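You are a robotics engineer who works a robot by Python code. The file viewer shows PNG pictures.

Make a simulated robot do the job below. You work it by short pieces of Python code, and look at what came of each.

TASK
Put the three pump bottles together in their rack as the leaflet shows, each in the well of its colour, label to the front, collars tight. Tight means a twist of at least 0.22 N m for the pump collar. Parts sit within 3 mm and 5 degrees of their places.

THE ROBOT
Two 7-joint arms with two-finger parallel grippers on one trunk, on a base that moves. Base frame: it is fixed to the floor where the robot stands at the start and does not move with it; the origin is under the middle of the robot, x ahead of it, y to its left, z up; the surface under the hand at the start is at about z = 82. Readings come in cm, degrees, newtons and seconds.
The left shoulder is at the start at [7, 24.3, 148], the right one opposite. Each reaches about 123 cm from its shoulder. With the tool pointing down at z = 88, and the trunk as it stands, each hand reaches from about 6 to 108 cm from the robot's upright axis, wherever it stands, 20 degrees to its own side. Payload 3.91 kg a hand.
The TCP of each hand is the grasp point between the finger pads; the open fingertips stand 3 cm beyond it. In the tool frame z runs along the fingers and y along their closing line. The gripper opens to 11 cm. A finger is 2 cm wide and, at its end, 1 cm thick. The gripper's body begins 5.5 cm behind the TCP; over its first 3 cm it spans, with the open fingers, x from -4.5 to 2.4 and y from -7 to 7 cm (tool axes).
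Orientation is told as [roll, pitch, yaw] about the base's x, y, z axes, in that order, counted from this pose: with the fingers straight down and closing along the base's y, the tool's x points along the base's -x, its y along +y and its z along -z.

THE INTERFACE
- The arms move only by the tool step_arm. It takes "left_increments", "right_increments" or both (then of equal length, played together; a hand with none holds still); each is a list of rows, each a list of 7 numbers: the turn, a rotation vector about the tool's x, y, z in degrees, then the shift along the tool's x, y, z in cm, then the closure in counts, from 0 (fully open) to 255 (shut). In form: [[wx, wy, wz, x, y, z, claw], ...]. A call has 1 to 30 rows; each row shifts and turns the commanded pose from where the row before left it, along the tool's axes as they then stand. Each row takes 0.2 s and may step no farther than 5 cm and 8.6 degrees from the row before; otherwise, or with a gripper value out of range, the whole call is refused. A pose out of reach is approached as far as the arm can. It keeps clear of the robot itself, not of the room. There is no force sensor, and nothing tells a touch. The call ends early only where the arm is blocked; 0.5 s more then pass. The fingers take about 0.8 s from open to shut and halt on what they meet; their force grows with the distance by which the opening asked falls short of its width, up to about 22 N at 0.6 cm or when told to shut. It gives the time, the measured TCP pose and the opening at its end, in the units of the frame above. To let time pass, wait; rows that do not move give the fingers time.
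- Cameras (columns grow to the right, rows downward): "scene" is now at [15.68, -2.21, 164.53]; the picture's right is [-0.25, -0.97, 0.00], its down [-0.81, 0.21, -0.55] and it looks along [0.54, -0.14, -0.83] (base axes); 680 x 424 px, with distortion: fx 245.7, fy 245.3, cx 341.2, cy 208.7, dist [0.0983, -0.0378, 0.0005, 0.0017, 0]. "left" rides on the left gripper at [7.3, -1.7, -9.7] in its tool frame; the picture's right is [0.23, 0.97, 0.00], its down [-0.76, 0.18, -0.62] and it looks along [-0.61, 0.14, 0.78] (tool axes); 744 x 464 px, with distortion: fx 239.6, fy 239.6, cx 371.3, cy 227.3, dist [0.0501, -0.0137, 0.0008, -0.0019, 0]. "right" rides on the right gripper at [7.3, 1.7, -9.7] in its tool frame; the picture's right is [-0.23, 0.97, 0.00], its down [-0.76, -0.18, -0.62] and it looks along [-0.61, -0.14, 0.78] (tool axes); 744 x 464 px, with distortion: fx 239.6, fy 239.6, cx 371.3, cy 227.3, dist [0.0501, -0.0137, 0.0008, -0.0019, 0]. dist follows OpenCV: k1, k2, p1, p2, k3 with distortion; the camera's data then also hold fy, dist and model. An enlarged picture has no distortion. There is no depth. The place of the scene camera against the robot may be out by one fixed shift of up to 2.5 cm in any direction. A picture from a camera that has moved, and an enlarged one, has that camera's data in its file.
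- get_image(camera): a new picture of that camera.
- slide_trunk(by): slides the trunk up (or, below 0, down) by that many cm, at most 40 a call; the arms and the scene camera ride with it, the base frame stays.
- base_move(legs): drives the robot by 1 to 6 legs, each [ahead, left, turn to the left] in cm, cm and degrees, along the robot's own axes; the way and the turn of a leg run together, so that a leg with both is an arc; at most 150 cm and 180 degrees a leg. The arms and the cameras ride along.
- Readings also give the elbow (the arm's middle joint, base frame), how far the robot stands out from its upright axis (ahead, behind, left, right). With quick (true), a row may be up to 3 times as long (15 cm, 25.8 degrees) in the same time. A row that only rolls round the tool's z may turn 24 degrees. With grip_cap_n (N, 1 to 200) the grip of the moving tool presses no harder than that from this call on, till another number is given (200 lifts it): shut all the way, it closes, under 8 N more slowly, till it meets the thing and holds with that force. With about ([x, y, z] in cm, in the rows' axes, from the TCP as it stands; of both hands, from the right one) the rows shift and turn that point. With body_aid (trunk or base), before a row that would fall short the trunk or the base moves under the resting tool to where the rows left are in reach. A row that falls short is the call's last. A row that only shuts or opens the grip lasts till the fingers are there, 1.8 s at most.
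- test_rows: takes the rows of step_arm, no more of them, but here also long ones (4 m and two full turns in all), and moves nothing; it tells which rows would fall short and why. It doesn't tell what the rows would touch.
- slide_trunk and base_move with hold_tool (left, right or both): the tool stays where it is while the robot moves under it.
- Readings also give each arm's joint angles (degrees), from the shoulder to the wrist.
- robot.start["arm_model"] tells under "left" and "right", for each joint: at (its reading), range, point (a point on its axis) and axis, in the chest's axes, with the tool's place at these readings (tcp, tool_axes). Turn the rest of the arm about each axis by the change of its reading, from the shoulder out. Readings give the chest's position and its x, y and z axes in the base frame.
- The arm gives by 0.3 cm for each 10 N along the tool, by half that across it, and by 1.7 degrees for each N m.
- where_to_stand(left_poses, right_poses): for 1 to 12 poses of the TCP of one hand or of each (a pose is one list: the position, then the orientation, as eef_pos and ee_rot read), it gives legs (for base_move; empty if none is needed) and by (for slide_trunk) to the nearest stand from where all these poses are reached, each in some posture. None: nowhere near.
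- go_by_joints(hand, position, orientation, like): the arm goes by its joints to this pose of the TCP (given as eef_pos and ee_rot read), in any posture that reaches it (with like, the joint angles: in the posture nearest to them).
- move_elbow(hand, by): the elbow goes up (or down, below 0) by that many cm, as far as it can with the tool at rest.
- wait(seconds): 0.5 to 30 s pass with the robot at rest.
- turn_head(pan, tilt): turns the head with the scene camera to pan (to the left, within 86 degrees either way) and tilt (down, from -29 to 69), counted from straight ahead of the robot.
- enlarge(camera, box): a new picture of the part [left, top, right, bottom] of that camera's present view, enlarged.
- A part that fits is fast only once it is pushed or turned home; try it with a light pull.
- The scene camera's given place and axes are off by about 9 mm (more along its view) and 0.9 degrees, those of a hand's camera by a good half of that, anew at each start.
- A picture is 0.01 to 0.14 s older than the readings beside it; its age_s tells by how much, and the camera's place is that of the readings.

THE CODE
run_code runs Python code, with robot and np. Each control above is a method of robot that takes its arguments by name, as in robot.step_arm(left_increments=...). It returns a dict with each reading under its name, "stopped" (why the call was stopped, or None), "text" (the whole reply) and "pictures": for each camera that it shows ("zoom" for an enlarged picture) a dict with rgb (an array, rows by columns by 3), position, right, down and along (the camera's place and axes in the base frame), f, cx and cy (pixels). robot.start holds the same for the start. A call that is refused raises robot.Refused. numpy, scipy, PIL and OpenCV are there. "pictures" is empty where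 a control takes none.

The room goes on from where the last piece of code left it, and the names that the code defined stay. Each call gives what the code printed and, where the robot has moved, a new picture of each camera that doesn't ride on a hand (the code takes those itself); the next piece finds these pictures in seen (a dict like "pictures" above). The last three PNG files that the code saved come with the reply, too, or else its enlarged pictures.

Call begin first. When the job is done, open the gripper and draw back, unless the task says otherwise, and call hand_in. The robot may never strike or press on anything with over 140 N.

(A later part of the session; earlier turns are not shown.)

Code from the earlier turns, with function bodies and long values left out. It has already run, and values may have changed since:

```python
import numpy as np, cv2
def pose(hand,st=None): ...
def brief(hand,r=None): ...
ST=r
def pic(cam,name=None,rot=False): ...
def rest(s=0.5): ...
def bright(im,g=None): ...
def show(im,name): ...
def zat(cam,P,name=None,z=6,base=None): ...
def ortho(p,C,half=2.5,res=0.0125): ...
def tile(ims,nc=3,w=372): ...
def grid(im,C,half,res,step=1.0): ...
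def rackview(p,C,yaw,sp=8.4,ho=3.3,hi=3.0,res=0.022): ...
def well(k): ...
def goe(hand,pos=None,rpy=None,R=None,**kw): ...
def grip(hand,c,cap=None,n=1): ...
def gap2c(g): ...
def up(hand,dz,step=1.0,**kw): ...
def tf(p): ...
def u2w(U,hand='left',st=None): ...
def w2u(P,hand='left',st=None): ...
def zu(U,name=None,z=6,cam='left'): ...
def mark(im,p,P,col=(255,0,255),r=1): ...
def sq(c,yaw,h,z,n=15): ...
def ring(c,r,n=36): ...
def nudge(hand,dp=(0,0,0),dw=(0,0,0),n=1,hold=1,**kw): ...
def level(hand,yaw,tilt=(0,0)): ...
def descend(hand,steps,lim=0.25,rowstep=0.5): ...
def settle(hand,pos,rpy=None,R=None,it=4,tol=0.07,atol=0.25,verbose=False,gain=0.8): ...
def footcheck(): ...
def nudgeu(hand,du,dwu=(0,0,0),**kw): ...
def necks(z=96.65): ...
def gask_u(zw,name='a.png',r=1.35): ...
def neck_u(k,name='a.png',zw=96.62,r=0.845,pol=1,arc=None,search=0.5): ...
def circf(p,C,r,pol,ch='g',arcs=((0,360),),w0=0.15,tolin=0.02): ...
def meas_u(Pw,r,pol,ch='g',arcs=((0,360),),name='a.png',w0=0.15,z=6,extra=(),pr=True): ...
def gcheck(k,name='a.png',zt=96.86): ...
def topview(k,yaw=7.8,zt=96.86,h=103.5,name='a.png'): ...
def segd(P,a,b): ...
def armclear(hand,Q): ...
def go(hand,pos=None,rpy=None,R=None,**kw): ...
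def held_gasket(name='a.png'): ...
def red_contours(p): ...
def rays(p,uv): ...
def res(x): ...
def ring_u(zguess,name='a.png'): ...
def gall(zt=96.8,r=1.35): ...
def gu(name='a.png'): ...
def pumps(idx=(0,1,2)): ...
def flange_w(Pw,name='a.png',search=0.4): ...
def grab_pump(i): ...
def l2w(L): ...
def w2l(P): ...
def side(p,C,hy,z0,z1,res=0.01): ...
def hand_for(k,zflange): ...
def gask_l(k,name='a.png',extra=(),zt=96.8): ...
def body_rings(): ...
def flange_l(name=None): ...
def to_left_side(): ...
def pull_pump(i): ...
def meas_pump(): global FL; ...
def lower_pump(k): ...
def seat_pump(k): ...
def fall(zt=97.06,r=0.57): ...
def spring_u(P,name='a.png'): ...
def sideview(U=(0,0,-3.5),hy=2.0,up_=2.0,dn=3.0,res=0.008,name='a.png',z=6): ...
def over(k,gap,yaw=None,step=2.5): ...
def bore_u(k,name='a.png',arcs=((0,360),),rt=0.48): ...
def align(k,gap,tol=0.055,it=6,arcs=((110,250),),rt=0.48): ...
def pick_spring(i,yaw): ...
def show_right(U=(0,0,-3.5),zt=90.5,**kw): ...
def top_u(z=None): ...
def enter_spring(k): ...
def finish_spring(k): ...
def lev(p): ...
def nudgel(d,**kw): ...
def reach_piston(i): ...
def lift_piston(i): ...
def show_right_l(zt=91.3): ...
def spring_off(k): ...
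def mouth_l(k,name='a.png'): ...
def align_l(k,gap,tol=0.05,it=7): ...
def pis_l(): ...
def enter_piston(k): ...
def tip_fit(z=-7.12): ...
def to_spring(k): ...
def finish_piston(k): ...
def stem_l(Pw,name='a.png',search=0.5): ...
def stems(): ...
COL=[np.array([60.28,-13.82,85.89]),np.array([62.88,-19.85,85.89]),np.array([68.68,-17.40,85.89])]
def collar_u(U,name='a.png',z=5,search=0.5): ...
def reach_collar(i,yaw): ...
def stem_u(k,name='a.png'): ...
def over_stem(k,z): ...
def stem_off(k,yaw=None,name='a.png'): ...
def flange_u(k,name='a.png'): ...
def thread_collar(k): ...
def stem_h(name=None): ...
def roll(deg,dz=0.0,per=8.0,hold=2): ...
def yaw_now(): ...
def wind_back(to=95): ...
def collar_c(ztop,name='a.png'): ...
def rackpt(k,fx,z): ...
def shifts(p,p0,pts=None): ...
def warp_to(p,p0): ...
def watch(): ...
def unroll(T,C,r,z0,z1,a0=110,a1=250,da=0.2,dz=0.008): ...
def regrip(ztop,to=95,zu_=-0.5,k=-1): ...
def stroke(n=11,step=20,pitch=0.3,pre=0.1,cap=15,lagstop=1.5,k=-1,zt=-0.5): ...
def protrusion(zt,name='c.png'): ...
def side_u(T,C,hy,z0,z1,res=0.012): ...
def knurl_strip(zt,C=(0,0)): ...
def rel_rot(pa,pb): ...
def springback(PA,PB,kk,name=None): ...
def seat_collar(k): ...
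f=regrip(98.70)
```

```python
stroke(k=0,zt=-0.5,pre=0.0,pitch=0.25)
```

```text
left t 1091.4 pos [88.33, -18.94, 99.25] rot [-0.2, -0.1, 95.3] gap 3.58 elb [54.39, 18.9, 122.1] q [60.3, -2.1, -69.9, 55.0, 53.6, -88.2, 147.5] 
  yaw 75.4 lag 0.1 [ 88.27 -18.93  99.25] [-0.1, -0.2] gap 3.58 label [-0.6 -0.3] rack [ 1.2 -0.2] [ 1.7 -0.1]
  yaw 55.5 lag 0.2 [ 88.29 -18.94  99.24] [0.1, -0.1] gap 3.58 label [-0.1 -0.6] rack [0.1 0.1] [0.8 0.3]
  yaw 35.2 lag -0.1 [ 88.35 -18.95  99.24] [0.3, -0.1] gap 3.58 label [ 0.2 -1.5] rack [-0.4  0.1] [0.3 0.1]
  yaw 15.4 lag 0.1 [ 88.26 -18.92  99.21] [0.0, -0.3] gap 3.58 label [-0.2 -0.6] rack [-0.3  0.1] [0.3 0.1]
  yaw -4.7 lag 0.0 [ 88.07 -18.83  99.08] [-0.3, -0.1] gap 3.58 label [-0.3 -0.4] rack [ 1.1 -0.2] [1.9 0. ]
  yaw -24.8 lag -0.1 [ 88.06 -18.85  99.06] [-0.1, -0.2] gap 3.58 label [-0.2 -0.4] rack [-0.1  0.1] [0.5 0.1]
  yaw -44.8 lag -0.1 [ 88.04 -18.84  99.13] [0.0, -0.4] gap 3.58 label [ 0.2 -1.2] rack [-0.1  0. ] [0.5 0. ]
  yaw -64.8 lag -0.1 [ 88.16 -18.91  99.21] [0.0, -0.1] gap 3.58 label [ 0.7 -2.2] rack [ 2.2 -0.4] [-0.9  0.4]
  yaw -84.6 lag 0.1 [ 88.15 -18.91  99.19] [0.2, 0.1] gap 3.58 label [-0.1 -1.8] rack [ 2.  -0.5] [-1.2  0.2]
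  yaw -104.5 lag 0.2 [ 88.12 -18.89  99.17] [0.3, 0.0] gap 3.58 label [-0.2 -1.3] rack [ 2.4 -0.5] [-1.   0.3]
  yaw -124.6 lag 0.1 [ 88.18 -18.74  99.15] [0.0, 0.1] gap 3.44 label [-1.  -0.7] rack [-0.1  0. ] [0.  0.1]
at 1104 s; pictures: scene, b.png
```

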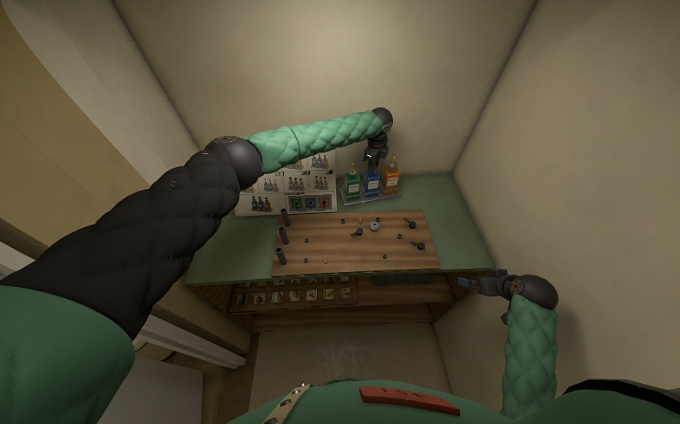

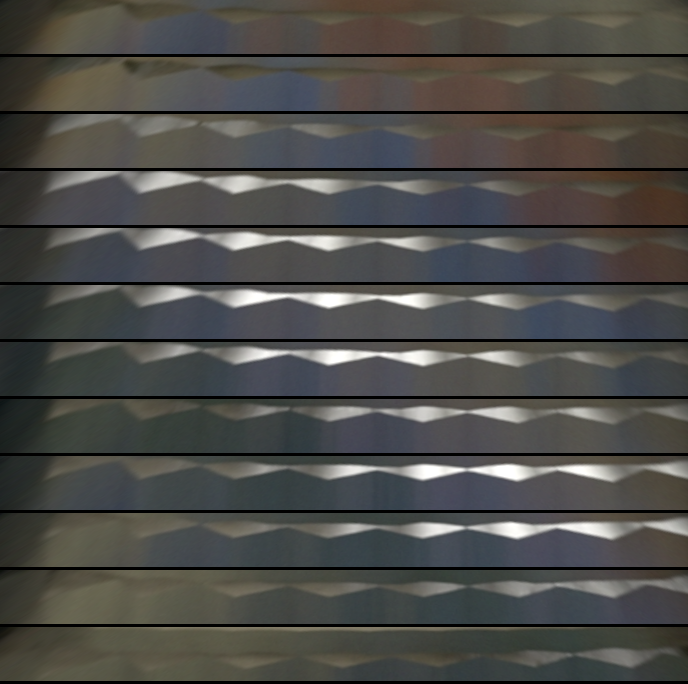

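```python
def snug(k,n=15,to=15):
    f=regrip(98.55,to=to)
    stroke(n=n,step=4,pitch=0.3,pre=0.08,zt=f['c'][2],cap=200,k=k)
    PA=pic('left'); brief('left')
    grip('left',gap2c(4.8)); rest(); PB=pic('left'); brief('left')
    return springback(PA,PB,k,'a.png')
x=snug(0)
f=collar_c(98.55,None); protrusion(f['c'][2])
```

```text
collar [-0.12  0.08 -0.56] 0.56 free r 1.180 [-0.13  0.07 -0.56] 0.69 world [ 88.18 -18.96  98.55]
collar [-0.04  0.07 -0.56] 0.56 free r 1.176 [-0.04  0.06 -0.56] 0.69 world [ 88.14 -18.94  98.55]
left t 1110.5 pos [88.19, -18.99, 99.13] rot [-0.1, -0.2, 14.9] gap 3.52 elb [56.14, 19.94, 125.28] q [64.4, -0.8, -78.5, 55.3, 62.0, -84.2, 69.7] 
  yaw 11.1 lag 0.2 [ 88.17 -18.97  99.12] [-0.1, -0.1] gap 3.52 label [-0.8  0.2] rack [ 0.6 -0.1] [1.1 0.1]
  yaw 7.2 lag 0.3 [ 88.18 -18.96  99.12] [0.0, -0.2] gap 3.53 label [-1.1  0.1] rack [ 0.  -0.1] [0.1 0. ]
  yaw 3.4 lag 0.5 [ 88.11 -18.96  99.13] [0.0, -0.3] gap 3.53 label [-0.9  0.4] rack [ 0.1 -0.1] [0.3 0.1]
  yaw -1.1 lag 0.0 [ 88.12 -18.95  99.13] [0.1, -0.1] gap 3.53 label [-1.1  0.5] rack [ 0.1 -0.1] [0.2 0. ]
  yaw -4.6 lag 0.5 [ 88.16 -18.94  99.13] [0.1, -0.1] gap 3.52 label [-1.2  0.5] rack [ 0.1 -0.1] [0.3 0.1]
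  yaw -9.0 lag 0.1 [ 88.12 -18.94  99.13] [0.2, -0.6] gap 3.52 label [-1.   0.3] rack [ 0.  -0.1] [0.2 0. ]
  yaw -13.0 lag 0.1 [ 88.1  -18.93  99.12] [0.3, -0.4] gap 3.45 label [-0.9  0.4] rack [ 0.2 -0.1] [0.3 0.1]
  yaw -16.9 lag 0.2 [ 88.13 -18.93  99.12] [0.2, -0.4] gap 3.46 label [-1.1  0.6] rack [ 0.4 -0.1] [0.5 0. ]
  yaw -20.7 lag 0.4 [ 88.08 -18.92  99.12] [0.2, -0.5] gap 3.46 label [-1.1  0.9] rack [0.2 0. ] [0.4 0.1]
  yaw -24.6 lag 0.5 [ 88.13 -18.92  99.12] [0.2, -0.3] gap 3.46 label [-1.3  0.6] rack [ 0.  -0.1] [0.2 0. ]
  yaw -28.7 lag 0.4 [ 88.13 -18.92  99.12] [0.1, -0.3] gap 3.48 label [-1.1  0.5] rack [ 1.7 -0.4] [-1.5  0.4]
  yaw -32.6 lag 0.5 [ 88.13 -18.91  99.12] [0.2, -0.1] gap 3.52 label [-1.   0.4] rack [ 1.8 -0.4] [-1.3  0.4]
  yaw -36.6 lag 0.5 [ 88.13 -18.91  99.12] [0.3, 0.0] gap 3.54 label [-1.   0.3] rack [ 1.7 -0.4] [-1.4  0.4]
  yaw -40.8 lag 0.3 [ 88.14 -18.94  99.12] [0.2, -0.2] gap 3.55 label [-0.9  0.4] rack [ 1.9 -0.5] [-1.3  0.2]
  yaw -44.7 lag 0.4 [ 88.23 -18.97  99.08] [0.3, -0.2] gap 3.55 label [-0.8  0.8] rack [ 1.8 -0.3] [-1.2  0.4]
left t 1121.7 pos [88.23, -18.97, 99.08] rot [0.3, -0.2, -44.7] gap 3.55 elb [56.97, 20.2, 127.67] q [67.0, -0.5, -84.0, 55.1, 67.1, -81.5, 11.3] 
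left t 1123.1 pos [88.21, -18.96, 99.09] rot [0.3, 0.0, -45.2] gap 4.84 elb [56.9, 20.15, 127.07] q [67.0, -0.4, -84.0, 55.2, 67.1, -81.5, 10.8] 
hand moved: rot [ 0.03  0.04 -0.56] shift [-0.04 -0.01 -0.01] n 94 med res 0.22 -> twist ~0.33 Nm
collar [-0.09  0.08 -0.54] 0.55 free r 1.176 [-0.11  0.09 -0.54] 0.60 world [ 88.2  -18.84  98.55]
at 1123 s; pictures: scene, b.png, a.png, c.png
```

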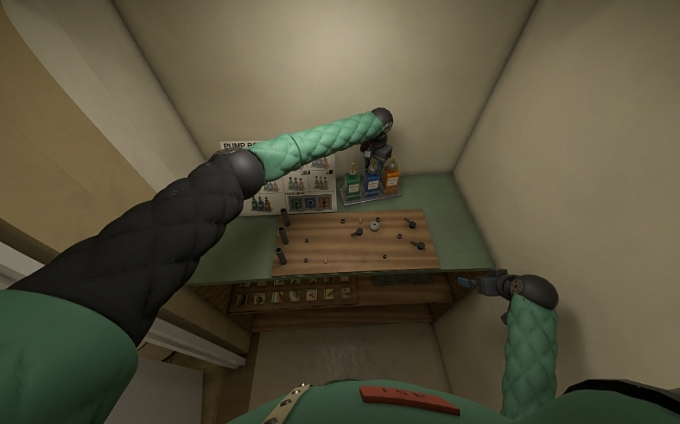

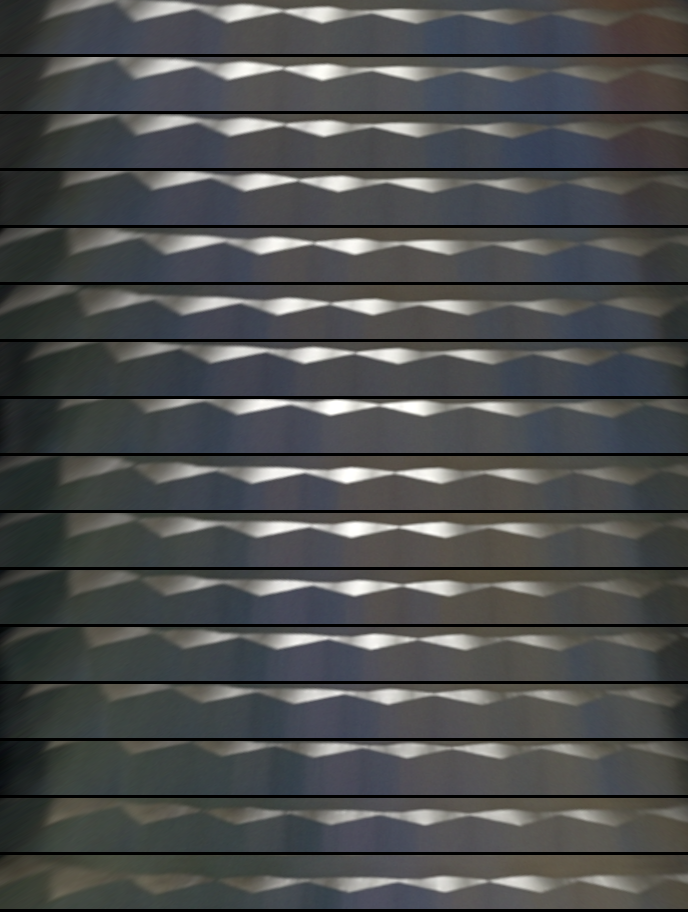

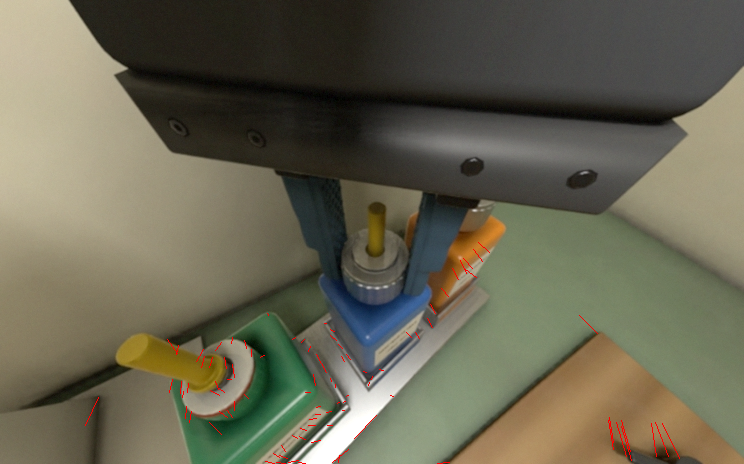

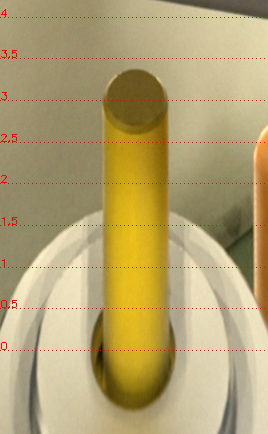

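```python
grip('left',gap2c(5.2),cap=15)
up('left',8.5)
goe('left',[78,-18,107],[0,0,0],quiet=True)
C=COL[2]
goe('left',[C[0],C[1],92],[0,0,-30],quiet=True); rest(); brief('left')
p=pic('left'); im=ortho(p,np.array([68,-17,83.5]),half=7,res=0.02); im=grid(im,[68,-17,83.5],7,0.02,2); show(im,'c.png')
f=collar_u(w2u(C),'a.png')
```

```text
left t 1125.9 pos [88.09, -18.84, 107.63] rot [0.3, 0.0, -45.2] gap 5.22 elb [58.57, 21.93, 130.96] q [71.3, 1.7, -82.1, 61.3, 69.7, -87.1, 13.6] 
left t 1130.4 pos [68.75, -17.51, 92.02] rot [-0.1, -0.1, -30.3] gap 5.22 elb [53.04, 29.86, 120.06] q [58.8, 9.8, -89.5, 84.0, 59.4, -82.1, 45.9] 
collar boss [-0.07  0.02 -6.13] r 1.184 1.00 hole [-0.06  0.02 -6.13] 0.93 pred [-0.13  0.07 -6.13]
at 1130 s; pictures: scene, c.png, a.png
```

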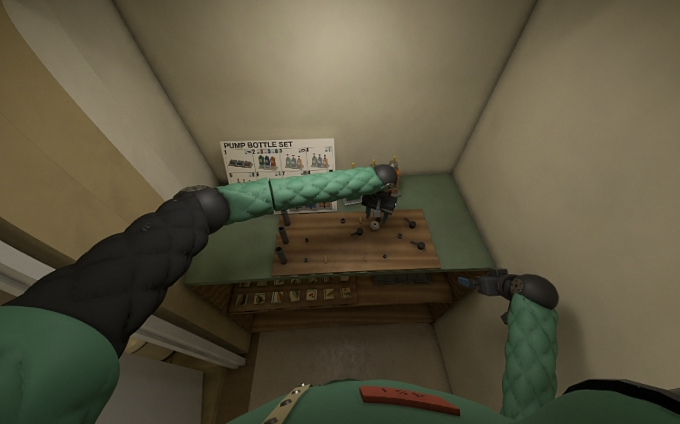

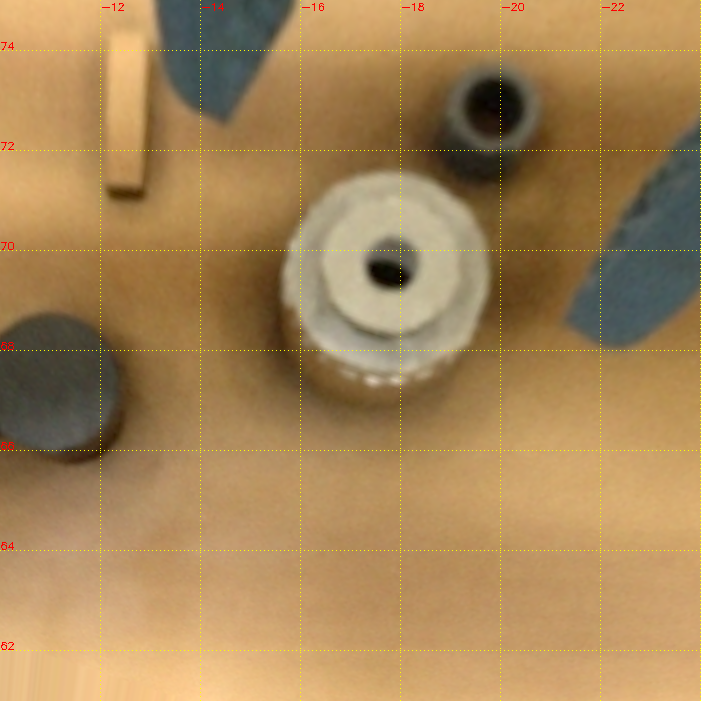

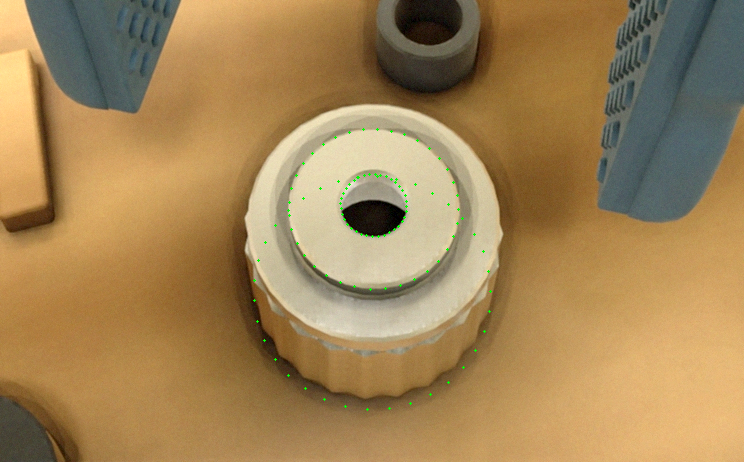

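```python
reach_collar(2,-30)
grip('left',255,cap=15); rest(); brief('left')
zt=85.89-pose('left')[0][2]
up('left',5); rest()
f=collar_u(np.array([0,0,zt]),'a.png',search=0.3); CU=np.r_[f['c'][:2],zt]; print(CU)
```

```text
collar boss [-0.07  0.02 -6.13] r 1.184 1.00 hole [-0.06  0.02 -6.13] 0.93 pred [-0.13  0.07 -6.13]
left t 1131.9 pos [68.74, -17.51, 86.62] rot [0.0, 0.2, -29.8] gap 5.22 elb [52.22, 28.57, 118.27] q [56.5, 8.4, -91.1, 79.2, 57.8, -78.4, 44.6] 
(array([-0.04,  0.01, -0.07]), array([-0.1 , -0.17, -0.2 ]))
collar boss [-0.13  0.09 -0.73] r 1.177 0.82 hole [-0.14  0.14 -0.73] 0.70 pred [-0.04 -0.01 -0.73]
collar boss [-0.01  0.   -0.79] r 1.191 0.82 hole [-0.02  0.05 -0.79] 0.70 pred [-0.08 -0.13 -0.79]
left t 1133.4 pos [68.84, -17.4, 86.68] rot [0.0, 0.2, -29.8] gap 5.22 elb [52.08, 28.45, 117.88] q [56.4, 8.6, -91.1, 79.3, 57.8, -78.4, 44.6] 
left t 1135.4 pos [68.87, -17.39, 86.69] rot [-0.1, 0.0, -29.7] gap 3.52 elb [52.18, 28.64, 117.79] q [56.4, 8.6, -91.0, 79.3, 57.7, -78.3, 44.5] 
left t 1136.8 pos [68.89, -17.5, 91.63] rot [-0.1, 0.0, -29.7] gap 3.52 elb [53.11, 29.69, 120.07] q [58.8, 9.7, -89.8, 83.6, 59.4, -81.6, 46.3] 
collar boss [ 0.08  0.01 -0.8 ] r 1.162 0.76 hole [ 0.01  0.03 -0.8 ] 0.72 pred [ 0.   0.  -0.8]
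[ 0.08  0.01 -0.8 ]
at 1137 s; pictures: scene, b.png, a.png
```

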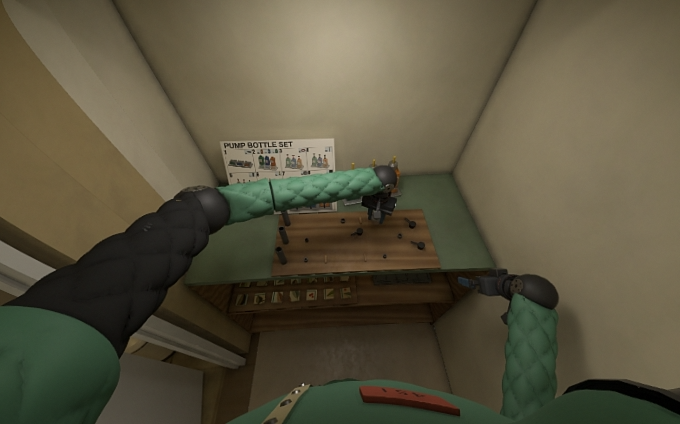

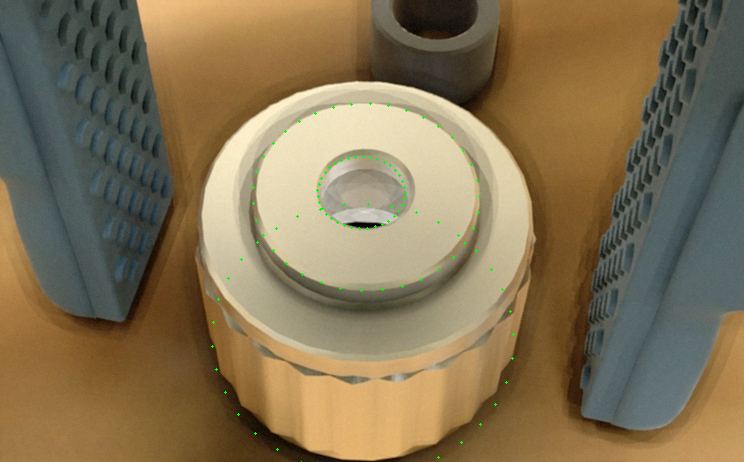

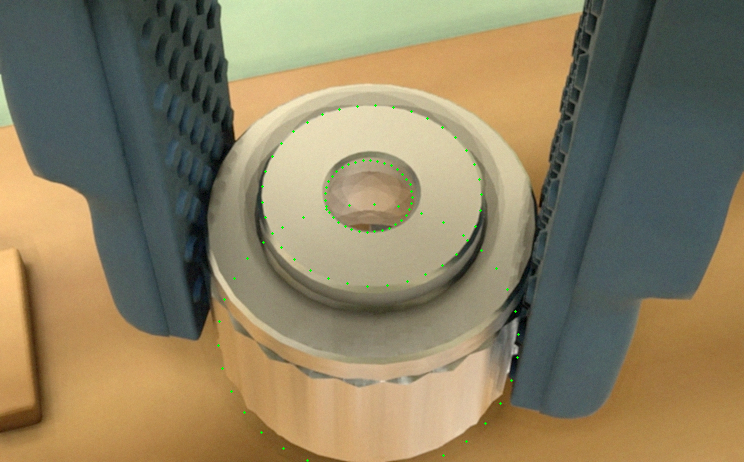

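```python
CU=np.array([0.06,0.01,-0.8])
goe('left',[76,-17,106],[0,0,-70],quiet=True)
goe('left',[84,-16.5,109],[0,0,-85],quiet=True)
stem_off(1,yaw=-85); brief('left')
```

```text
1 rim [ 87.11 -10.61  96.98] 1.00 stem [ 87.02 -10.55 101.53] 1.00 off [-0.09  0.05] cam [-1.82  1.17 16.33]
left t 1141.8 pos [87.24, -16.08, 108.38] rot [0.2, 0.1, -85.0] gap 3.52 elb [59.24, 25.83, 133.49] q [74.5, 5.6, -87.4, 66.4, 74.9, -84.5, -23.8]
at 1142 s; pictures: scene, a.png
```

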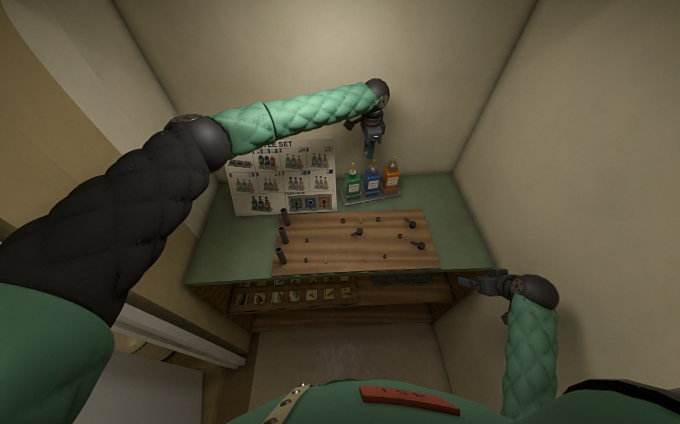

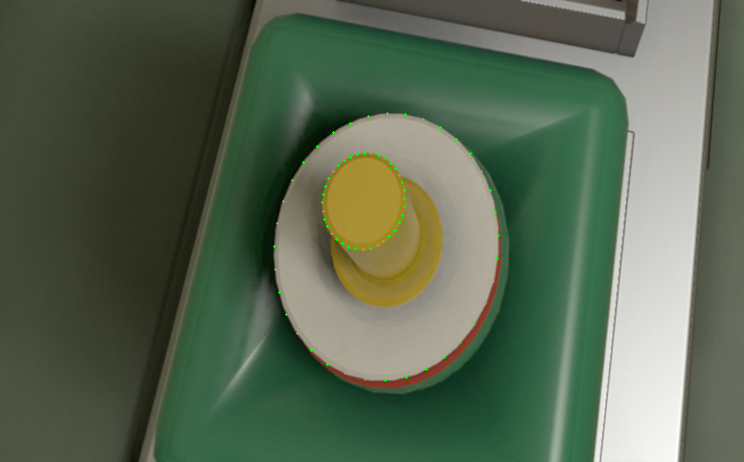

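```python
goe('left',[87,-14,108.6],[0,0,0],quiet=True)
over_stem(1,108.5); over_stem(1,106.5)
def thread_collar(k,zo=0.0):
    e,f=flange_u(k); nudgeu('left',[e[0]*.8,e[1]*.8,103.3+zo-pose('left')[0][2]],n=4,hold=2); rest()
    for i in range(7):
        e,f=flange_u(k); assert f['inl']>0.6
        dz=103.25+zo-pose('left')[0][2]
        if np.abs(e[:2]).max()<0.05 and abs(dz)<0.17: break
        nudgeu('left',[e[0]*.7*(abs(e[0])>0.03),e[1]*.7*(abs(e[1])>0.03),dz*0.8*(abs(dz)>0.08)]); rest()
    else: print('not aligned'); return
    ims=[]
    for i in range(4):
        c=descend('left',[0.35],lim=0.35); p=zu([0,0,-3.2],None,z=3.4); ims.append(bright(p['rgb'][::-1,::-1])[:,120:624])
        if c: break
    show(tile(ims,2,504),'b.png')
thread_collar(1,0.2)
```

```text
left t 1148.7 pos [87.13, -10.49, 108.26] rot [0.4, -0.1, 94.8] gap 3.52 elb [56.44, 29.27, 126.05] q [64.7, 9.3, -71.4, 71.2, 61.9, -94.3, 151.5] 
left t 1149.9 pos [87.08, -10.78, 106.58] rot [-0.1, 0.0, 95.2] gap 3.52 elb [56.07, 29.45, 125.09] q [63.7, 9.1, -71.7, 70.6, 60.7, -93.0, 151.7] 
flange [ 0.18 -0.07 -9.72] 1.00 pred [ 0.16 -0.07] ERR [ 0.18 -0.01] [-0.1, 0.0, 95.2]
flange [-0.03 -0.1  -6.6 ] 1.00 pred [-0.11 -0.05] ERR [-0.03 -0.04] [-0.1, 0.0, 95.2]
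  cmd z 103.13 [ 87.08 -10.52 102.99] [-0.1, 0.0, 95.2] lag -0.14 3.52
  cmd z 102.64 [ 87.01 -10.42 102.8 ] [-0.1, 0.0, 95.2] lag 0.16 3.52
  cmd z 102.45 [ 86.96 -10.52 102.41] [-0.1, 0.0, 95.2] lag -0.04 3.52
  cmd z 102.06 [ 87.04 -10.59 101.97] [-0.1, 0.0, 95.2] lag -0.09 3.52
at 1155 s; pictures: scene, a.png, b.png
```

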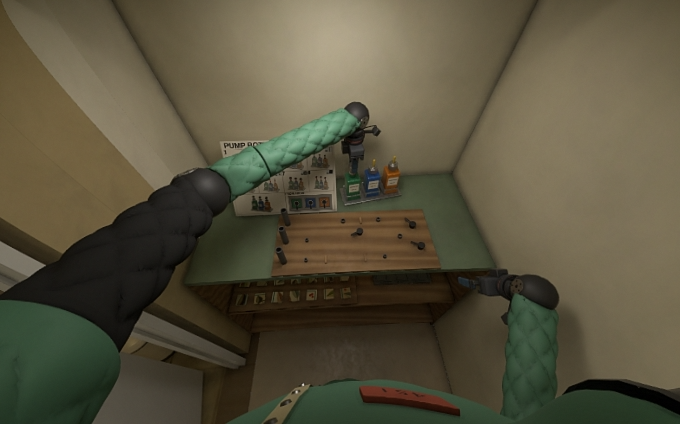

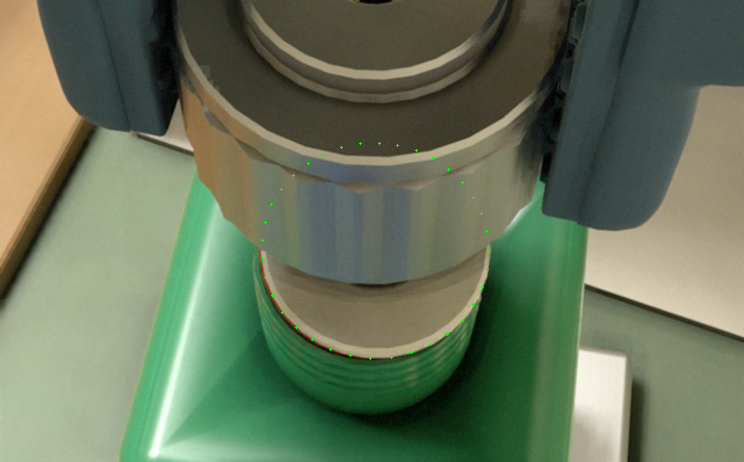

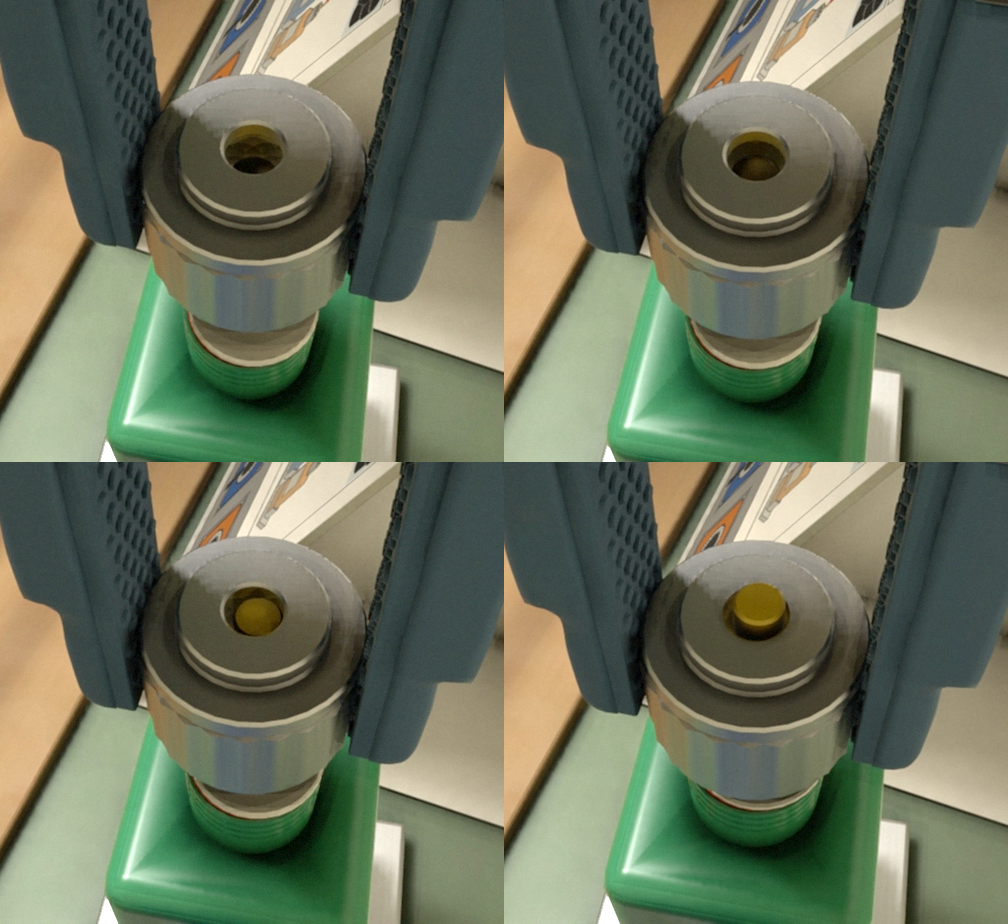

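```python
def seat_collar(k,zo=0.0):
    e,f=flange_u(k,'a.png'); d=f['c'][:2]-CU[:2]; print('to flange',d)
    if np.abs(d).max()>0.07 and f['inl']>0.6: nudgeu('left',[0.6*d[0],0.6*d[1],0]); rest()
    zs=[];ims=[]; z0=pose('left')[0][2]
    for i in range(3):
        nudge('left',[0,0,-0.5],n=2,hold=2); zs.append(pose('left')[0][2]); print(pose('left')[0],ST['left_ee_rot'])
    zc=np.mean([z0-1.5,zs[0]-1.0,zs[1]-0.5,zs[2]]); print('cmd z now',zc)
    p=zu([0,0,-3.2],None,z=3.4); ims.append(bright(p['rgb'][::-1,::-1])[:,120:624])
    nudge('left',[0,0,99.72+zo-zc],n=3,hold=3); rest(); brief('left')
    p=zu([0,0,-3.2],None,z=3.4); ims.append(bright(p['rgb'][::-1,::-1])[:,120:624])
    show(tile(ims,2,504),'b.png')
seat_collar(1,0.17)
p=zat('scene',[88,-8,102],None,z=5); show(bright(p['rgb']),'c.png')
```

```text
flange [ 0.03 -0.11 -5.09] 0.75 pred [ 0.01 -0.08] ERR [ 0.03 -0.05] [-0.1, 0.0, 95.2]
to flange [-0.03 -0.12]
[ 87.21 -10.48 101.67] [-0.1, 0.0, 95.2]
[ 87.16 -10.55 100.99] [-0.1, 0.0, 95.2]
[ 87.02 -10.41 100.47] [0.0, 0.0, 95.2]
cmd z now 100.55000000000001
left t 1160.6 pos [87.08, -10.51, 100.1] rot [0.0, 0.0, 95.2] gap 3.52 elb [54.85, 28.37, 122.76] q [60.9, 8.1, -73.2, 66.5, 58.7, -88.6, 149.5]
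at 1161 s; pictures: scene, a.png, b.png, c.png
```

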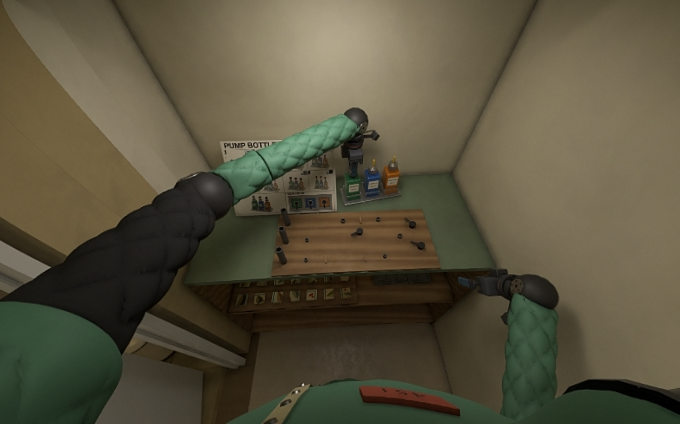

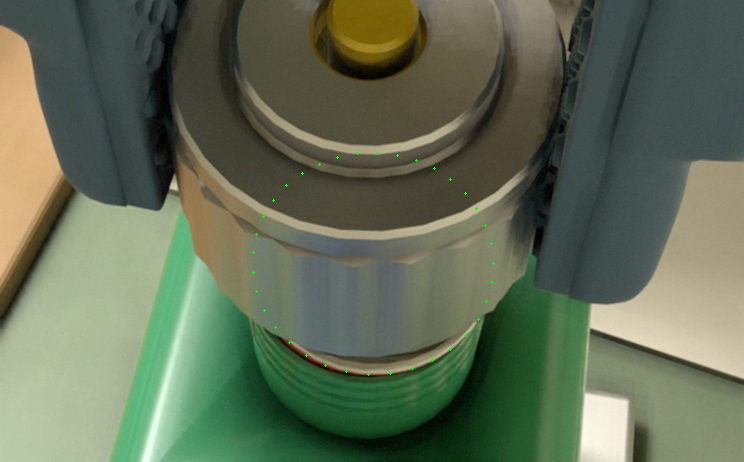

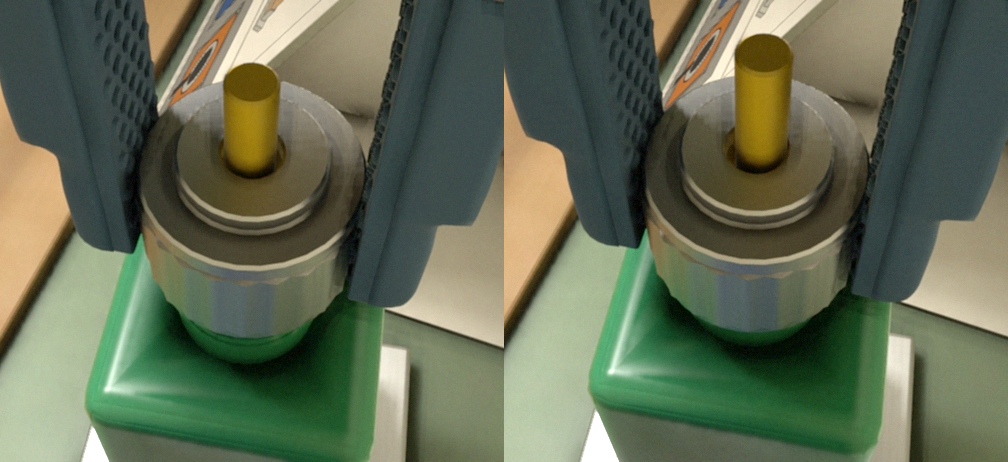

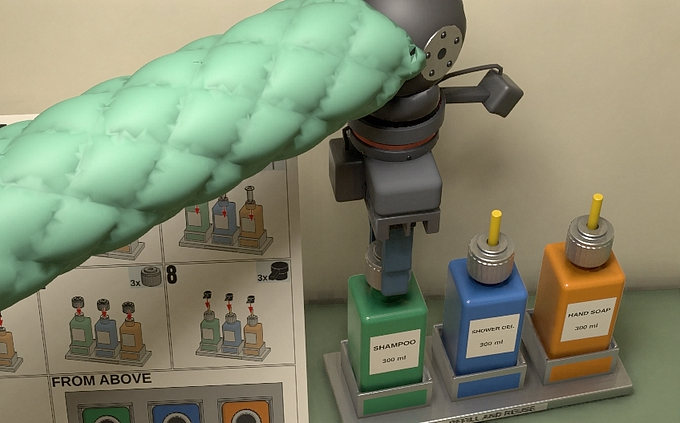

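```python
stroke(n=9,step=20,pitch=0.15,pre=0.03,k=1,zt=-0.75)
p=zat('scene',[88,-8,102],None,z=5); show(bright(p['rgb']),'a.png')
grip('left',gap2c(4.8)); rest(); f=collar_c(99.25,None); protrusion(f['c'][2])
```

```text
left t 1161.4 pos [87.08, -10.51, 100.1] rot [0.0, 0.0, 95.2] gap 3.52 elb [54.85, 28.37, 122.76] q [60.9, 8.1, -73.2, 66.5, 58.7, -88.6, 149.5] 
  yaw 75.4 lag 0.2 [ 87.07 -10.54 100.08] [-0.1, -0.1] gap 3.52 label [-0.9 -0.3] rack [ 0.2 -0. ] [0.9 0. ]
  yaw 55.3 lag 0.1 [ 87.04 -10.53 100.07] [-0.1, -0.1] gap 3.52 label [-0.7 -0.1] rack [0.9 0. ] [-1.9  0.7]
  yaw 35.5 lag 0.3 [ 87.07 -10.54 100.05] [0.0, -0.1] gap 3.52 label [-0.9 -0.4] rack [-1.4  0.2] [-0.2  0.2]
  yaw 15.6 lag 0.4 [ 87.14 -10.41  99.99] [-0.1, -0.1] gap 3.52 label [-0.8 -0.3] rack [-1.1  0.1] [-0.1  0.3]
  yaw -4.4 lag 0.4 [ 87.16 -10.39  99.98] [-0.1, -0.1] gap 3.52 label [-0.8 -0.5] rack [ 1.7 -0.2] [-0.8  0.5]
  yaw -24.6 lag 0.2 [ 87.12 -10.39  99.96] [-0.2, -0.3] gap 3.52 label [-0.9 -0.1] rack [ 0.1 -0.1] [0.8 0. ]
  yaw -44.7 lag 0.1 [ 87.11 -10.41  99.94] [-0.1, 0.1] gap 3.52 label [-0.5 -0.2] rack [0.5 0. ] [-1.7  0.8]
  yaw -64.8 lag 0.0 [ 87.07 -10.54 100.03] [-0.1, -0.1] gap 3.52 label [-0.6  0.2] rack [0.7 0.1] [1.9 0.2]
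  yaw -84.7 lag 0.1 [ 87.08 -10.56 100.01] [0.0, 0.1] gap 3.52 label [-1.1  0.2] rack [-0.4 -0.1] [0.1 0.1]
collar [-0.   -0.06 -0.57] 0.69 free r 1.185 [-0.01 -0.06 -0.57] 0.67 world [ 87.02 -10.48  99.25]
at 1173 s; pictures: scene, b.png, a.png, c.png
```

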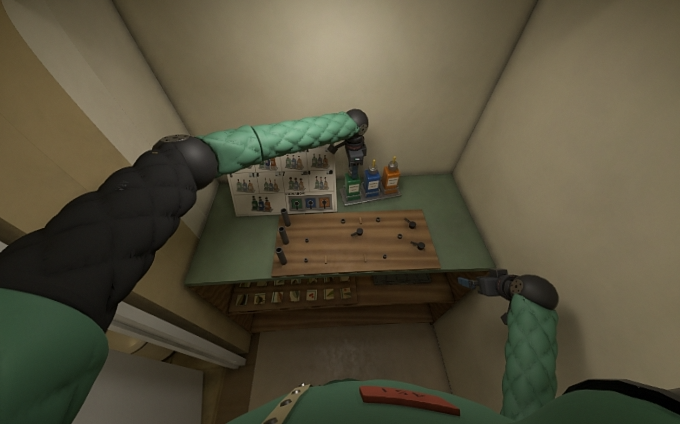

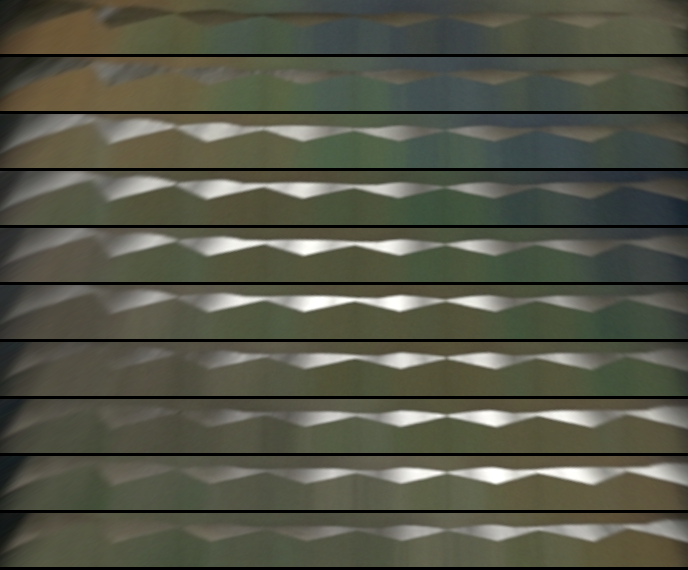

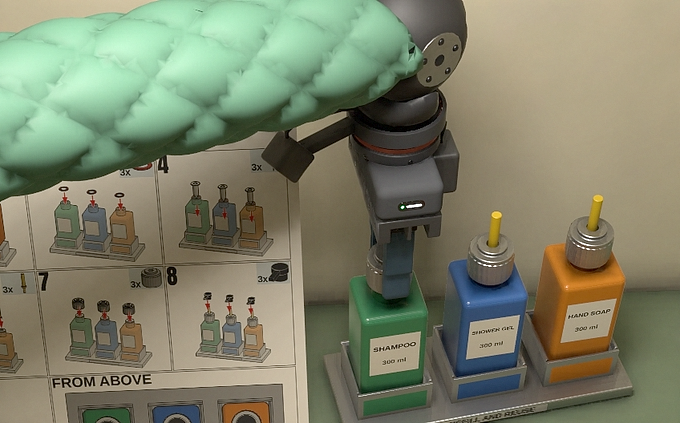

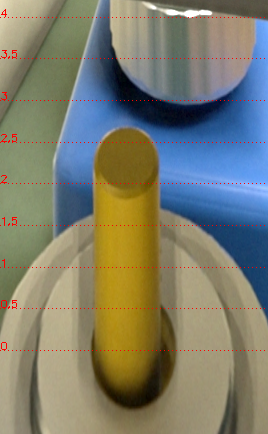

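```python
for zt_ in (99.25,99.10,98.95):
    f=regrip(zt_); stroke(n=9,k=1,zt=f['c'][2],pre=0.08)
f=regrip(98.80); protrusion(f['c'][2])
```

```text
collar [-0.09  0.06 -0.61] 0.69 free r 1.186 [-0.09  0.05 -0.61] 0.57 world [ 87.05 -10.57  99.25]
collar [-0.12 -0.02 -0.27] 0.60 free r 1.165 [-0.15 -0.04 -0.27] 0.54 world [ 87.02 -10.59  99.25]
left t 1180.7 pos [87.02, -10.46, 99.51] rot [-0.1, -0.1, 94.9] gap 3.51 elb [54.87, 28.65, 122.61] q [61.0, 8.1, -73.7, 66.5, 58.8, -88.2, 149.5] 
  yaw 74.7 lag -0.2 [ 87.01 -10.49  99.49] [0.1, -0.1] gap 3.51 label [-0.5  0. ] rack [-0.2 -0.1] [0.8 0. ]
  yaw 54.7 lag -0.2 [ 87.03 -10.47  99.48] [0.2, -0.1] gap 3.51 label [-0.9 -0.1] rack [ 2.5 -0.6] [-0.4  0.3]
  yaw 34.9 lag 0.0 [ 87.17 -10.53  99.69] [0.1, 0.0] gap 3.51 label [-0.7 -0.7] rack [-0.9  0. ] [0.1 0.1]
  yaw 14.6 lag -0.3 [ 87.07 -10.6   99.65] [0.2, -0.1] gap 3.51 label [-0.6 -0.6] rack [-1.2  0.1] [-0.1  0.2]
  yaw -5.4 lag -0.3 [ 87.14 -10.52  99.67] [0.1, -0.1] gap 3.51 label [-0.7 -0.1] rack [-1.1  0.1] [-0.1  0.2]
  yaw -25.3 lag -0.2 [ 87.   -10.47  99.66] [-0.2, -0.1] gap 3.51 label [-0.8  0.5] rack [-1.1  0.1] [0.  0.2]
  yaw -45.3 lag -0.2 [ 87.03 -10.48  99.64] [-0.1, 0.0] gap 3.51 label [-0.7  0.2] rack [-0.5  0.1] [0.7 0.3]
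  yaw -65.3 lag -0.2 [ 87.   -10.46  99.62] [0.1, -0.3] gap 3.49 label [-0.8  0.4] rack [-0.4  0.1] [0.6 0.3]
  yaw -85.2 lag -0.1 [ 87.17 -10.67  99.61] [0.1, -0.1] gap 3.49 label [-0.6 -0.1] rack [-1.1  0.1] [0.1 0.3]
collar [-0.03  0.09 -0.32] 0.62 free r 1.188 [-0.03  0.09 -0.32] 0.56 world [ 87.04 -10.51  99.1 ]
collar [-0.01 -0.   -0.54] 0.62 free r 1.199 [-0.    0.01 -0.54] 0.54 world [ 87.07 -10.57  99.1 ]
left t 1198.6 pos [87.04, -10.55, 99.69] rot [-0.3, -0.2, 94.9] gap 3.49 elb [55.0, 28.49, 122.74] q [61.3, 8.3, -74.5, 66.7, 59.2, -87.8, 149.9] 
  yaw 74.7 lag -0.2 [ 87.13 -10.58  99.59] [0.0, -0.2] gap 3.49 label [-0.6  0.5] rack [ 1.4 -0.2] [-1.   0.6]
  yaw 54.6 lag -0.3 [ 87.03 -10.49  99.51] [-0.2, -0.2] gap 3.49 label [-0.6  0.9] rack [ 1.9 -0.1] [-0.7  0.6]
  yaw 34.8 lag -0.1 [ 87.02 -10.51  99.49] [-0.2, -0.2] gap 3.49 label [-0.6  0.9] rack [-0.2  0. ] [0.9 0.2]
  yaw 14.9 lag 0.0 [ 87.08 -10.51  99.47] [-0.1, -0.2] gap 3.49 label [-1.   0.5] rack [-1.  0.] [-0.4  0.2]
  yaw -5.1 lag 0.0 [ 87.05 -10.57  99.54] [0.0, -0.3] gap 3.49 label [-1.   0.8] rack [ 0.8 -0.3] [-1.7  0.6]
  yaw -25.2 lag -0.1 [ 87.01 -10.59  99.52] [0.2, -0.2] gap 3.49 label [-0.9  1. ] rack [ 1.  -0.2] [-1.6  0.6]
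  yaw -45.2 lag -0.1 [ 87.08 -10.6   99.5 ] [0.1, -0.1] gap 3.49 label [-0.8  0.5] rack [ 1.1 -0.1] [-1.3  0.8]
  yaw -65.4 lag -0.3 [ 87.08 -10.61  99.46] [0.2, -0.1] gap 3.49 label [-0.8  0.8] rack [ 1.  -0.2] [-1.7  0.7]
  yaw -85.3 lag -0.2 [ 87.07 -10.57  99.45] [0.2, 0.1] gap 3.48 label [-1.2  0.5] rack [-1.  0.] [-0.3  0.2]
collar [-0.04 -0.   -0.23] 0.69 free r 1.180 [-0.05 -0.01 -0.23] 0.56 world [ 87.15 -10.52  98.95]
collar [ 0.04 -0.05 -0.73] 0.65 free r 1.200 [ 0.05 -0.04 -0.73] 0.56 world [ 86.94 -10.52  98.95]
left t 1216.7 pos [86.9, -10.57, 99.71] rot [-0.4, 0.1, 94.9] gap 3.48 elb [54.81, 28.7, 122.98] q [61.4, 8.4, -74.7, 66.7, 59.4, -87.4, 150.0] 
  yaw 75.1 lag 0.2 [ 86.93 -10.57  99.69] [-0.3, -0.2] gap 3.48 label [-0.9  0.6] rack [ 1.3 -0.3] [-1.3  0.6]
  yaw 55.4 lag 0.5 [ 86.99 -10.5   99.7 ] [-0.1, 0.0] gap 3.48 label [-0.7  0.1] rack [0.9 0. ] [-0.9  0.7]
  yaw 35.1 lag 0.2 [ 86.99 -10.49  99.69] [-0.1, 0.0] gap 3.48 label [-0.9  0. ] rack [ 2.6 -0.5] [0.  0.3]
  yaw 15.2 lag 0.3 [ 86.97 -10.48  99.66] [-0.2, 0.1] gap 3.48 label [-0.9  0.4] rack [ 2.2 -0.4] [-0.6  0.5]
  yaw -5.1 lag 0.0 [ 87.07 -10.51  99.55] [0.2, -0.2] gap 3.46 label [-0.9  0.2] rack [-0.5  0. ] [0.3 0.2]
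  yaw -24.9 lag 0.2 [ 87.08 -10.54  99.53] [0.1, -0.1] gap 3.46 label [-0.6  0.2] rack [-0.4  0. ] [0.6 0.1]
  yaw -45.0 lag 0.1 [ 87.1  -10.51  99.51] [-0.1, -0.1] gap 3.46 label [-0.8  0.3] rack [ 0.5 -0.1] [-2.2  0.7]
  yaw -64.9 lag 0.2 [ 86.97 -10.54  99.39] [0.1, -0.3] gap 3.46 label [-0.7  0.5] rack [ 1.5 -0.2] [-0.5  0.6]
  yaw -85.0 lag 0.1 [ 86.97 -10.54  99.37] [0.1, -0.1] gap 3.46 label [-0.6  0.5] rack [ 1.6 -0.2] [-0.5  0.6]
collar [-0.08 -0.01 -0.29] 0.68 free r 1.183 [-0.08 -0.01 -0.29] 0.58 world [ 86.95 -10.57  98.8 ]
collar [ 0.05  0.01 -0.56] 0.59 free r 1.187 [ 0.05  0.01 -0.56] 0.52 world [ 87.1  -10.63  98.8 ]
at 1233 s; pictures: scene, b.png, a.png, c.png
```

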